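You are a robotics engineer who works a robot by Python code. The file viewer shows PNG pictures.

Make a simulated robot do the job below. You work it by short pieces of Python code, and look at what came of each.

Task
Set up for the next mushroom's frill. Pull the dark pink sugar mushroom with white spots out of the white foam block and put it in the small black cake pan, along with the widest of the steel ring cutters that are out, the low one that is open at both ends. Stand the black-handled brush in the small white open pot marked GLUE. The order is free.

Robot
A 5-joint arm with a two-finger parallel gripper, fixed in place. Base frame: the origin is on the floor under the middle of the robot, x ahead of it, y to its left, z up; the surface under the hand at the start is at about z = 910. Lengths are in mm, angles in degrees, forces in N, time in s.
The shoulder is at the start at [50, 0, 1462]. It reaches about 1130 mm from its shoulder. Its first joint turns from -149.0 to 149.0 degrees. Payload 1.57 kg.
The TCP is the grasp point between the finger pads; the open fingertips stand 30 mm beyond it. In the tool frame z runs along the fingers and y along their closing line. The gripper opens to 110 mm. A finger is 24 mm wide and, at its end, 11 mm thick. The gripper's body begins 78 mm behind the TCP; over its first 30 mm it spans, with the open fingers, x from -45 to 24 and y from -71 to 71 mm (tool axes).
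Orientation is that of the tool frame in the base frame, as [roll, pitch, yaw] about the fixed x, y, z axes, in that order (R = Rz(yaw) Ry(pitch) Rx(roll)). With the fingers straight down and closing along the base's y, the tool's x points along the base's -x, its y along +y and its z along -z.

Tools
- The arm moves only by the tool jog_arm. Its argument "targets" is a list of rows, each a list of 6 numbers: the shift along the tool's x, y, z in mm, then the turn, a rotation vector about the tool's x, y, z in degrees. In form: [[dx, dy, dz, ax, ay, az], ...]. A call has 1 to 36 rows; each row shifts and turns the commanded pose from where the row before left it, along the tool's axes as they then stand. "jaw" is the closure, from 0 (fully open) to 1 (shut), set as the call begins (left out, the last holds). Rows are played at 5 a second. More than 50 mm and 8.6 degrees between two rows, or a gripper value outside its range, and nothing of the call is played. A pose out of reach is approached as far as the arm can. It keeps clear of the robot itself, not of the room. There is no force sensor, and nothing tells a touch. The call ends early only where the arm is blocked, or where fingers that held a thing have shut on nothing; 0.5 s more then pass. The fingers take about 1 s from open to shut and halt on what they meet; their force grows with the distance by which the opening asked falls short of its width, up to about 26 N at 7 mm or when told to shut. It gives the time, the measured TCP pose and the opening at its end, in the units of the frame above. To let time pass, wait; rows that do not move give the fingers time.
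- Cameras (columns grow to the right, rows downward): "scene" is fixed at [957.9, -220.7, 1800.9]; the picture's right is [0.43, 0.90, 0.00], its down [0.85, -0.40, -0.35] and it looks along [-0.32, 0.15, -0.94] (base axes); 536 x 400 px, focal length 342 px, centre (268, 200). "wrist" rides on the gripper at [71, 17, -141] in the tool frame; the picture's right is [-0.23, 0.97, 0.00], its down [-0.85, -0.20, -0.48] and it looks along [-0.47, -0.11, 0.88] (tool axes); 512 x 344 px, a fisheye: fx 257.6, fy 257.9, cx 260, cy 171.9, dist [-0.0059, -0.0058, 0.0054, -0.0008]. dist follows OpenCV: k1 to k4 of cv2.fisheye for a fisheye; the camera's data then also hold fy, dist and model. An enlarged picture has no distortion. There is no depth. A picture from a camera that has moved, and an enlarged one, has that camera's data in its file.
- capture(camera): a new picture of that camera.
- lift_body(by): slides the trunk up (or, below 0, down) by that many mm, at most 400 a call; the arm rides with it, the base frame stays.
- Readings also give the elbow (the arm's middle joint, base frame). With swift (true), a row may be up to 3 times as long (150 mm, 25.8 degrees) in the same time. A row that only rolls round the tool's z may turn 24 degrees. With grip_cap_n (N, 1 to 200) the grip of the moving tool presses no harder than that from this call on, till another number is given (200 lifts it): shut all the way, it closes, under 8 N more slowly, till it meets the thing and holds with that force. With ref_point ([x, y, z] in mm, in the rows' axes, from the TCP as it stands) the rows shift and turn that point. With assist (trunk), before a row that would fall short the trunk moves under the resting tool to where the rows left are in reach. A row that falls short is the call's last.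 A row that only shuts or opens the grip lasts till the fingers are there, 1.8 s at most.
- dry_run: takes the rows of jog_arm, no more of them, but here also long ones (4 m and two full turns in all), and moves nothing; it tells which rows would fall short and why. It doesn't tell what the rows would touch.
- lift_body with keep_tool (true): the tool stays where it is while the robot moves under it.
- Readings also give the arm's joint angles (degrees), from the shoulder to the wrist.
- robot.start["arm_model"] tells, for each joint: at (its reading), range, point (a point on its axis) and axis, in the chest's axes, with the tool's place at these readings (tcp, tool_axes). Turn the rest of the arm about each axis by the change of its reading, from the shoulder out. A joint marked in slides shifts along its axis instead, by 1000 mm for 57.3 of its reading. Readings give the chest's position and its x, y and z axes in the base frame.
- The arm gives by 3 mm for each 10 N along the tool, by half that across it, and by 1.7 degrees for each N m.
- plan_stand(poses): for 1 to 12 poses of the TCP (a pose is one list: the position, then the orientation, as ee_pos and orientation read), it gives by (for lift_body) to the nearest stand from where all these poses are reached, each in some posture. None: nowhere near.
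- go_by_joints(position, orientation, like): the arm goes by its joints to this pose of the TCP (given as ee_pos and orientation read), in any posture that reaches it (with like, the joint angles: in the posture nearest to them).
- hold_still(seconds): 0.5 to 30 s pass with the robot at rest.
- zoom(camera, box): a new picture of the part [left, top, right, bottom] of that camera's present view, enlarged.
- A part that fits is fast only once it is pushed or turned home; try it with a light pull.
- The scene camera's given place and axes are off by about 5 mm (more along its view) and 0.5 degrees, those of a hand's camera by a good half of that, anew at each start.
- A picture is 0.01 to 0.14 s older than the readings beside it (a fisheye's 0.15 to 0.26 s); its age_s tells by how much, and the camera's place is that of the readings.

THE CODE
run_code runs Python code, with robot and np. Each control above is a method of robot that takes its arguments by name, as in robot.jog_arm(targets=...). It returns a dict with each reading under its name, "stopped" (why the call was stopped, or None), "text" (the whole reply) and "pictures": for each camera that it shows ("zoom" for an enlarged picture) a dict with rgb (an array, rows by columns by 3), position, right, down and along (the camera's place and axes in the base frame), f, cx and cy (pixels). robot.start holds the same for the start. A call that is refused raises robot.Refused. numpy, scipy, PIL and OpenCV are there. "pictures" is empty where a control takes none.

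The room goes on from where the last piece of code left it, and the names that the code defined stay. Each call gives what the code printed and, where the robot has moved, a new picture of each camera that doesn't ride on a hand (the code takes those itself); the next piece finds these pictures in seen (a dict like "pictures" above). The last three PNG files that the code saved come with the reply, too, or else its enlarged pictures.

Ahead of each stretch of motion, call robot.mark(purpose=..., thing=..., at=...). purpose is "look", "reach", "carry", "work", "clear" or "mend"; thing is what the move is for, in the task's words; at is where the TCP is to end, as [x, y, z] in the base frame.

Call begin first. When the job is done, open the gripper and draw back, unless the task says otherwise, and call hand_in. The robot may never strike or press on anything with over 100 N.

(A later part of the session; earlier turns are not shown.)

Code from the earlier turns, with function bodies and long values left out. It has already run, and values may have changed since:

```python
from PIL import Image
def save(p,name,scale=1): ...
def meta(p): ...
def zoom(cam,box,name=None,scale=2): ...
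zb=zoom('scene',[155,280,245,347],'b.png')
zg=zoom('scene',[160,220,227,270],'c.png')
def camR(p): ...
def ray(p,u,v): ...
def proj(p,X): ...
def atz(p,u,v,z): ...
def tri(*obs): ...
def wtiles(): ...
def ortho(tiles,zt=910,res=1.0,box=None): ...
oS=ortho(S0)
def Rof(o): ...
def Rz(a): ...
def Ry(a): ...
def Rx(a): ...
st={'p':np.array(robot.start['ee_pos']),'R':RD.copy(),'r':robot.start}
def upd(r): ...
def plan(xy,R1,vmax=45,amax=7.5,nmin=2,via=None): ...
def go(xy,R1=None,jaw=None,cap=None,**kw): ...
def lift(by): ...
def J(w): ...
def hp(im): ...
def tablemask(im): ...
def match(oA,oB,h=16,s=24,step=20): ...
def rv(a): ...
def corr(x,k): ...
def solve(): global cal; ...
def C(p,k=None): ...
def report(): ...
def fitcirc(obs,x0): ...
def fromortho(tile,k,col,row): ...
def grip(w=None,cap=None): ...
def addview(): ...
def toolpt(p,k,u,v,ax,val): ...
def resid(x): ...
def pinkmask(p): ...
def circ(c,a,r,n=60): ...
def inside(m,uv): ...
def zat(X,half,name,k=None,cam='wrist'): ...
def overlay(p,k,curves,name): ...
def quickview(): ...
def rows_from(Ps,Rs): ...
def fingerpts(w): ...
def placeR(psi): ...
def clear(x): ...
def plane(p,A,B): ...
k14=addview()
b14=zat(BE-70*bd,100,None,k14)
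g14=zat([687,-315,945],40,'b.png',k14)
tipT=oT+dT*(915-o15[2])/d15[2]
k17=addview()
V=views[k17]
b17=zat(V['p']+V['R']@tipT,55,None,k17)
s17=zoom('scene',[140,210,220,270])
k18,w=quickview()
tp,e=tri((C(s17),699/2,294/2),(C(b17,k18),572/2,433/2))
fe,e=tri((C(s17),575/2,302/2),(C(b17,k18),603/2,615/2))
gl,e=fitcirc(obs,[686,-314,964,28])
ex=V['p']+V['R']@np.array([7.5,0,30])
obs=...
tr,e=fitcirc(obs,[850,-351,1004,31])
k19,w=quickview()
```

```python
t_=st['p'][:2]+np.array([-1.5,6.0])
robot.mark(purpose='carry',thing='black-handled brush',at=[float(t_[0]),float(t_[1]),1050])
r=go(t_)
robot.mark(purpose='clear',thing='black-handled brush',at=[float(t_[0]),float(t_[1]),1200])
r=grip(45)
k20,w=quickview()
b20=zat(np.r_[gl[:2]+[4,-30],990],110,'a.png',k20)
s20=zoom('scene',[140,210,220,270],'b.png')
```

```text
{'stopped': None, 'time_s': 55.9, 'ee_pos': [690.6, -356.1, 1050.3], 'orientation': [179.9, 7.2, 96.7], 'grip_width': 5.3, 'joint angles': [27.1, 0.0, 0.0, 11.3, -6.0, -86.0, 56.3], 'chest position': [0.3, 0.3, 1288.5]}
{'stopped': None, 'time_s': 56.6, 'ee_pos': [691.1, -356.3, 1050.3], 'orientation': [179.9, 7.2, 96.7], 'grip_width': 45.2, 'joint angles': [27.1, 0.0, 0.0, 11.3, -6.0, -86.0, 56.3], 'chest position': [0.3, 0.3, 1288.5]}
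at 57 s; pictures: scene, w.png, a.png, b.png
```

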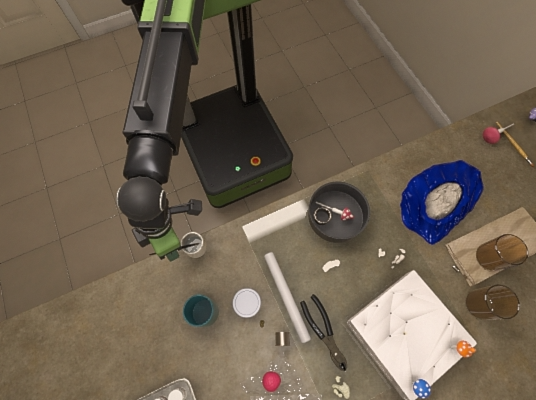

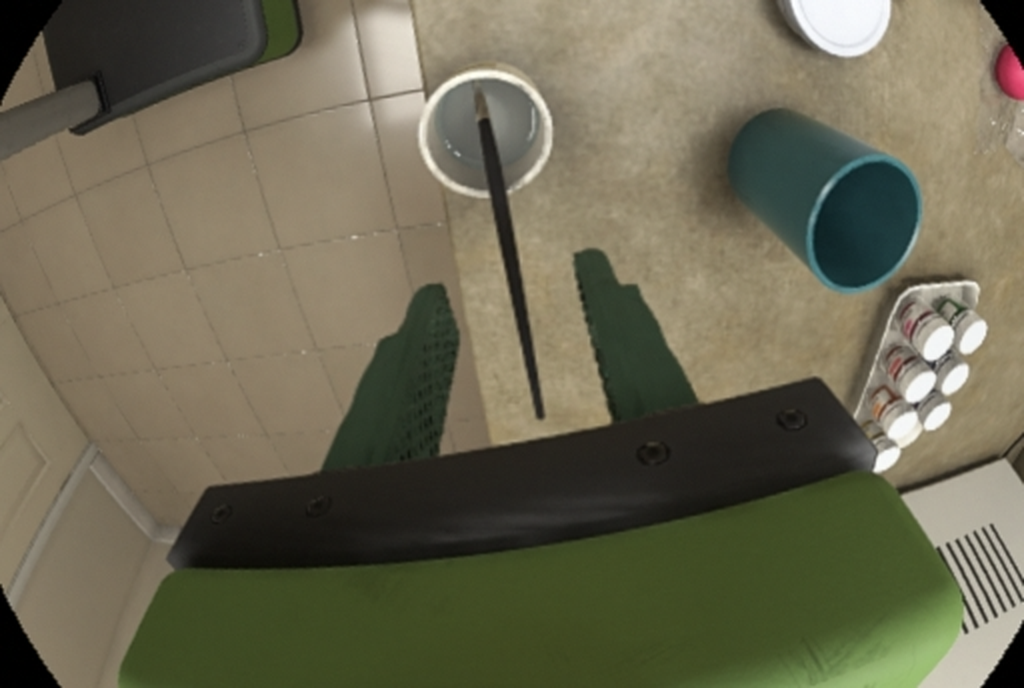

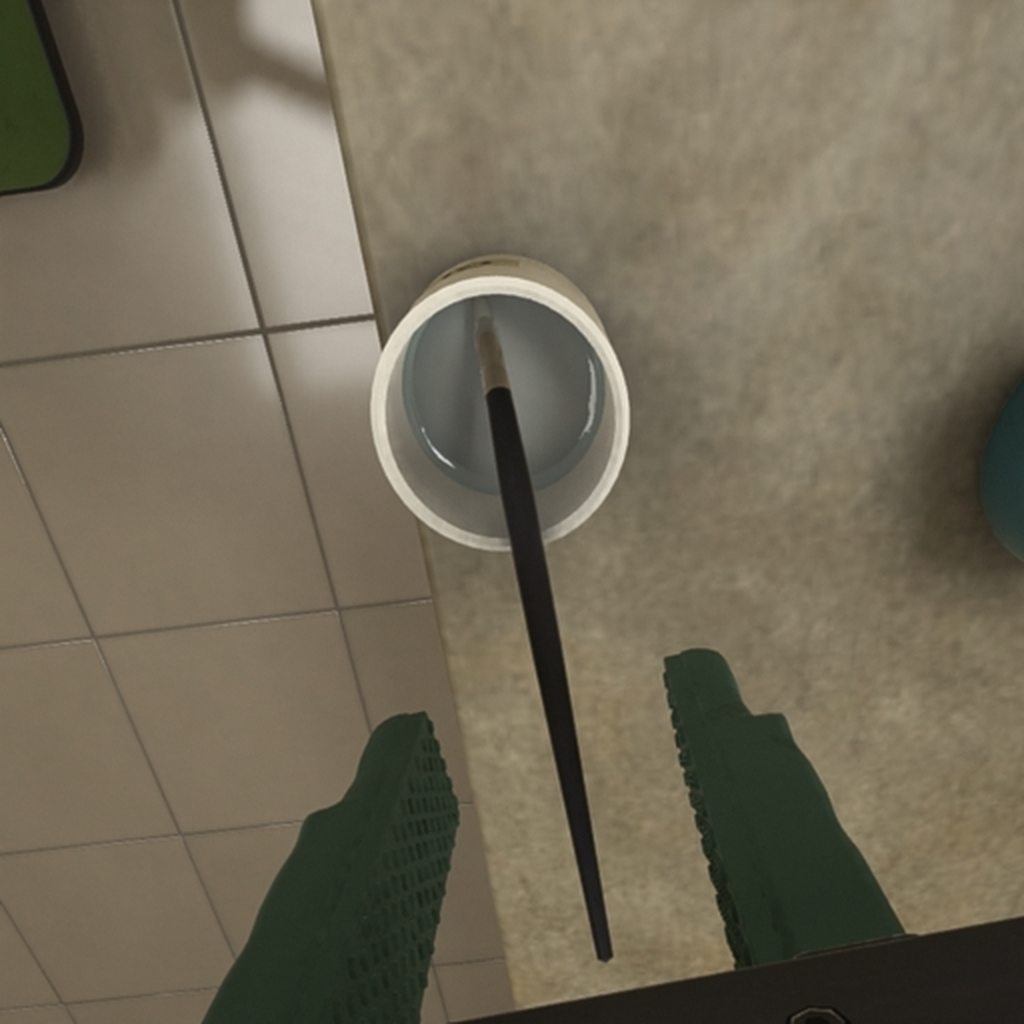

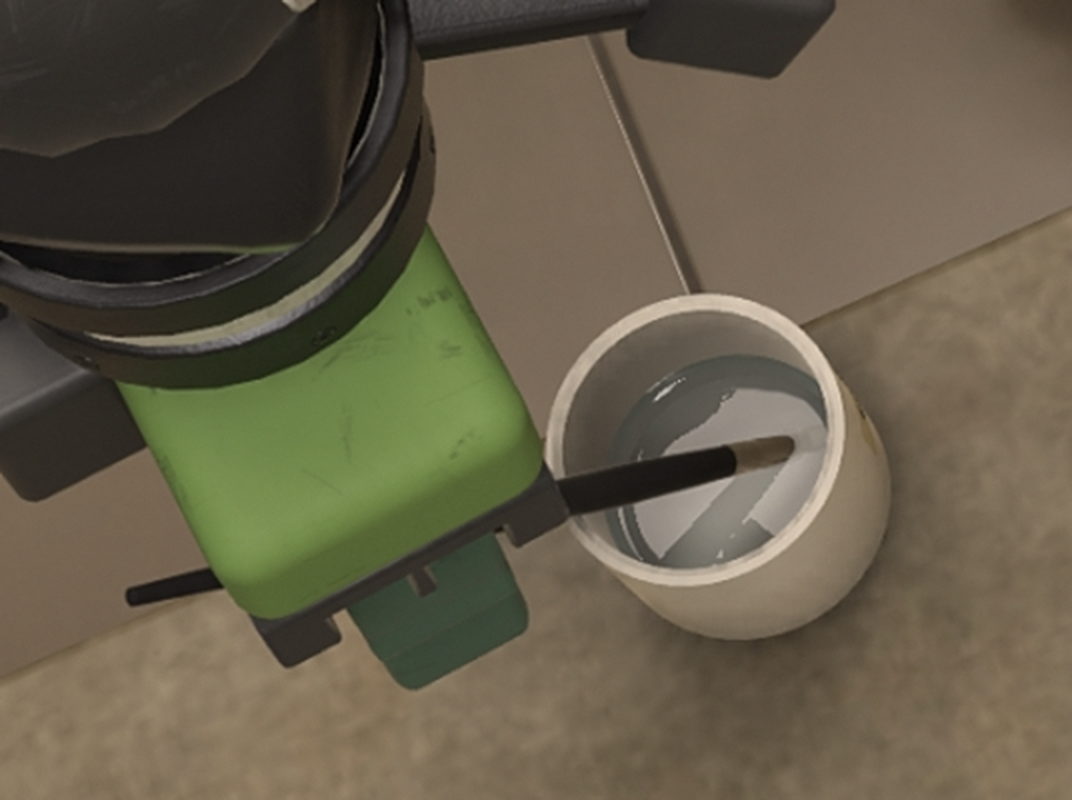

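```python
robot.mark(purpose='clear',thing='black-handled brush',at=[620,-320,1200])
r=lift(150)
r=go([620,-320],jaw=0,nmin=4)
sA=zoom('scene',[140,210,220,270],'a.png')
S1=[zoom('scene',[x,y,x+134,y+100]) for x in (134,268,402) for y in (100,200,300)]
o1=ortho(S1);Image.fromarray(np.vstack([oS,o1])).save('b.png')
k21,w=quickview()
```

```text
{'stopped': None, 'time_s': 58.8, 'ee_pos': [691.2, -356.6, 1200.5], 'orientation': [179.9, 7.2, 96.7], 'grip_width': 45.2, 'joint angles': [27.1, 0.0, 0.0, 11.3, -6.0, -86.0, 56.3], 'chest position': [0.3, 0.2, 1436.6]}
{'stopped': None, 'time_s': 60.2, 'ee_pos': [622.4, -319.6, 1201.0], 'orientation': [179.8, 7.3, 96.7], 'grip_width': 110.0, 'joint angles': [27.0, 0.0, 0.0, 6.7, -6.0, -85.9, 56.4], 'chest position': [0.4, 0.2, 1436.3]}
at 60 s; pictures: scene, a.png, b.png, w.png
```

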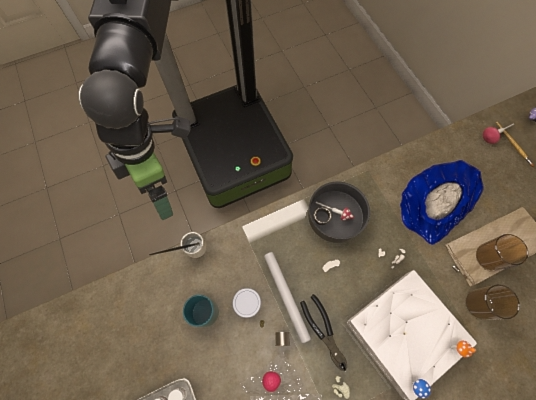

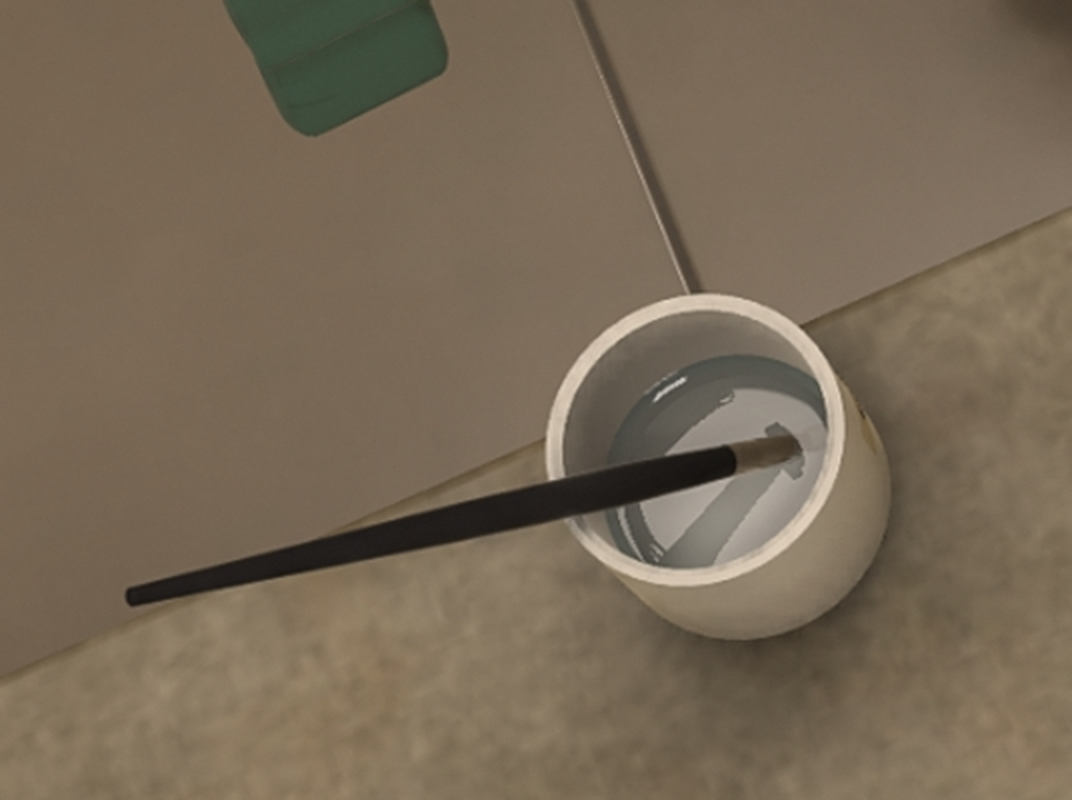

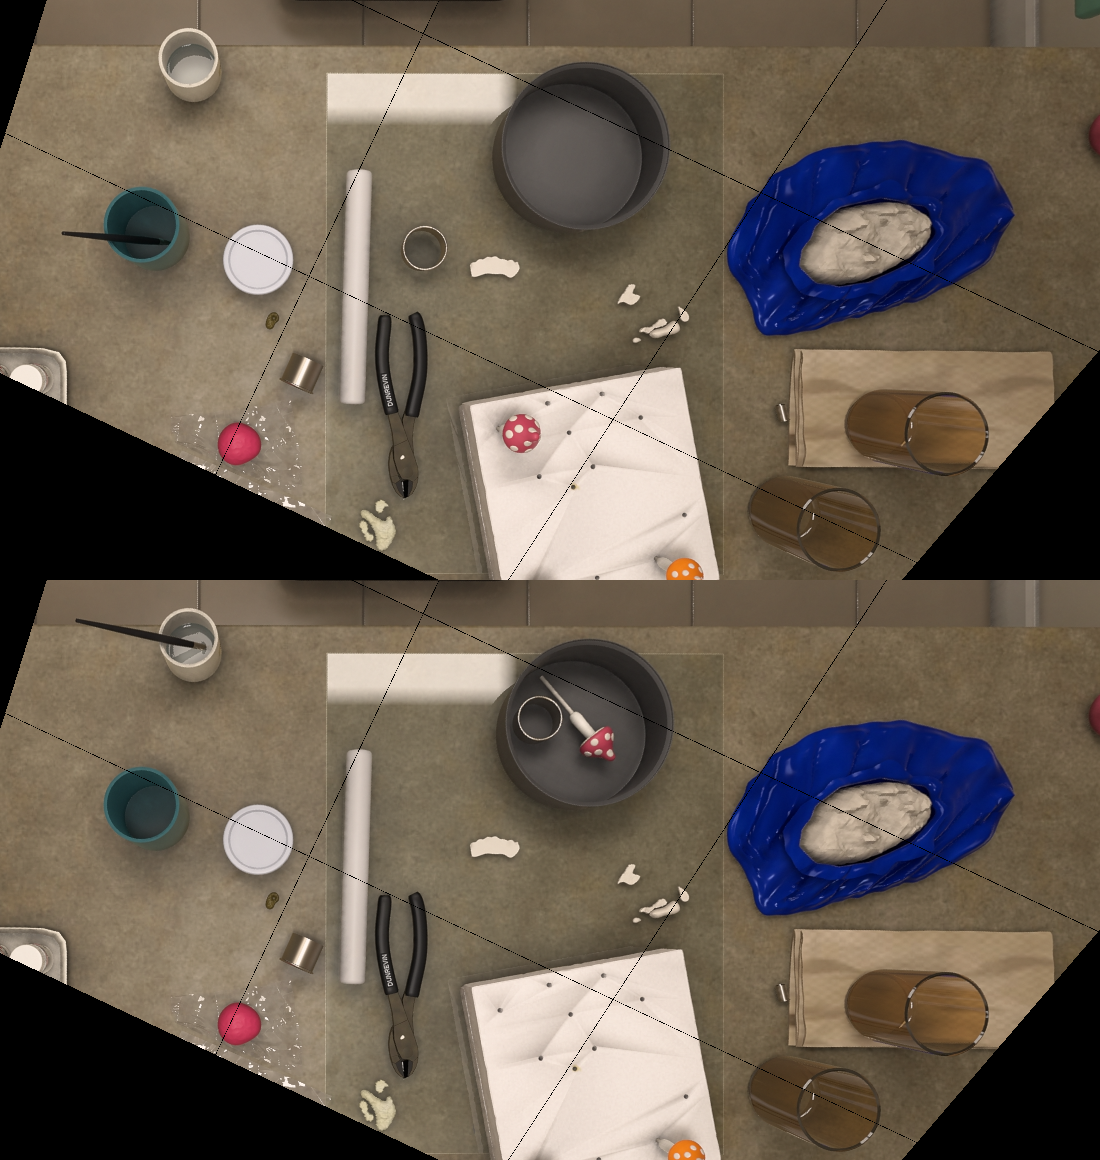

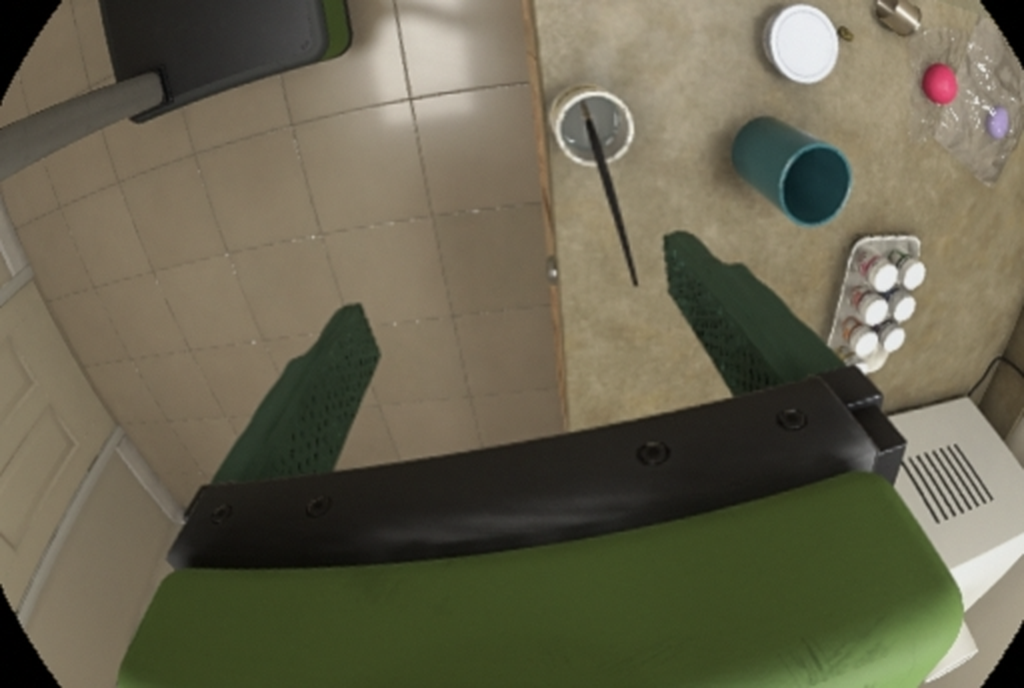

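Request:
hand_in()

```text
Handed in.
```

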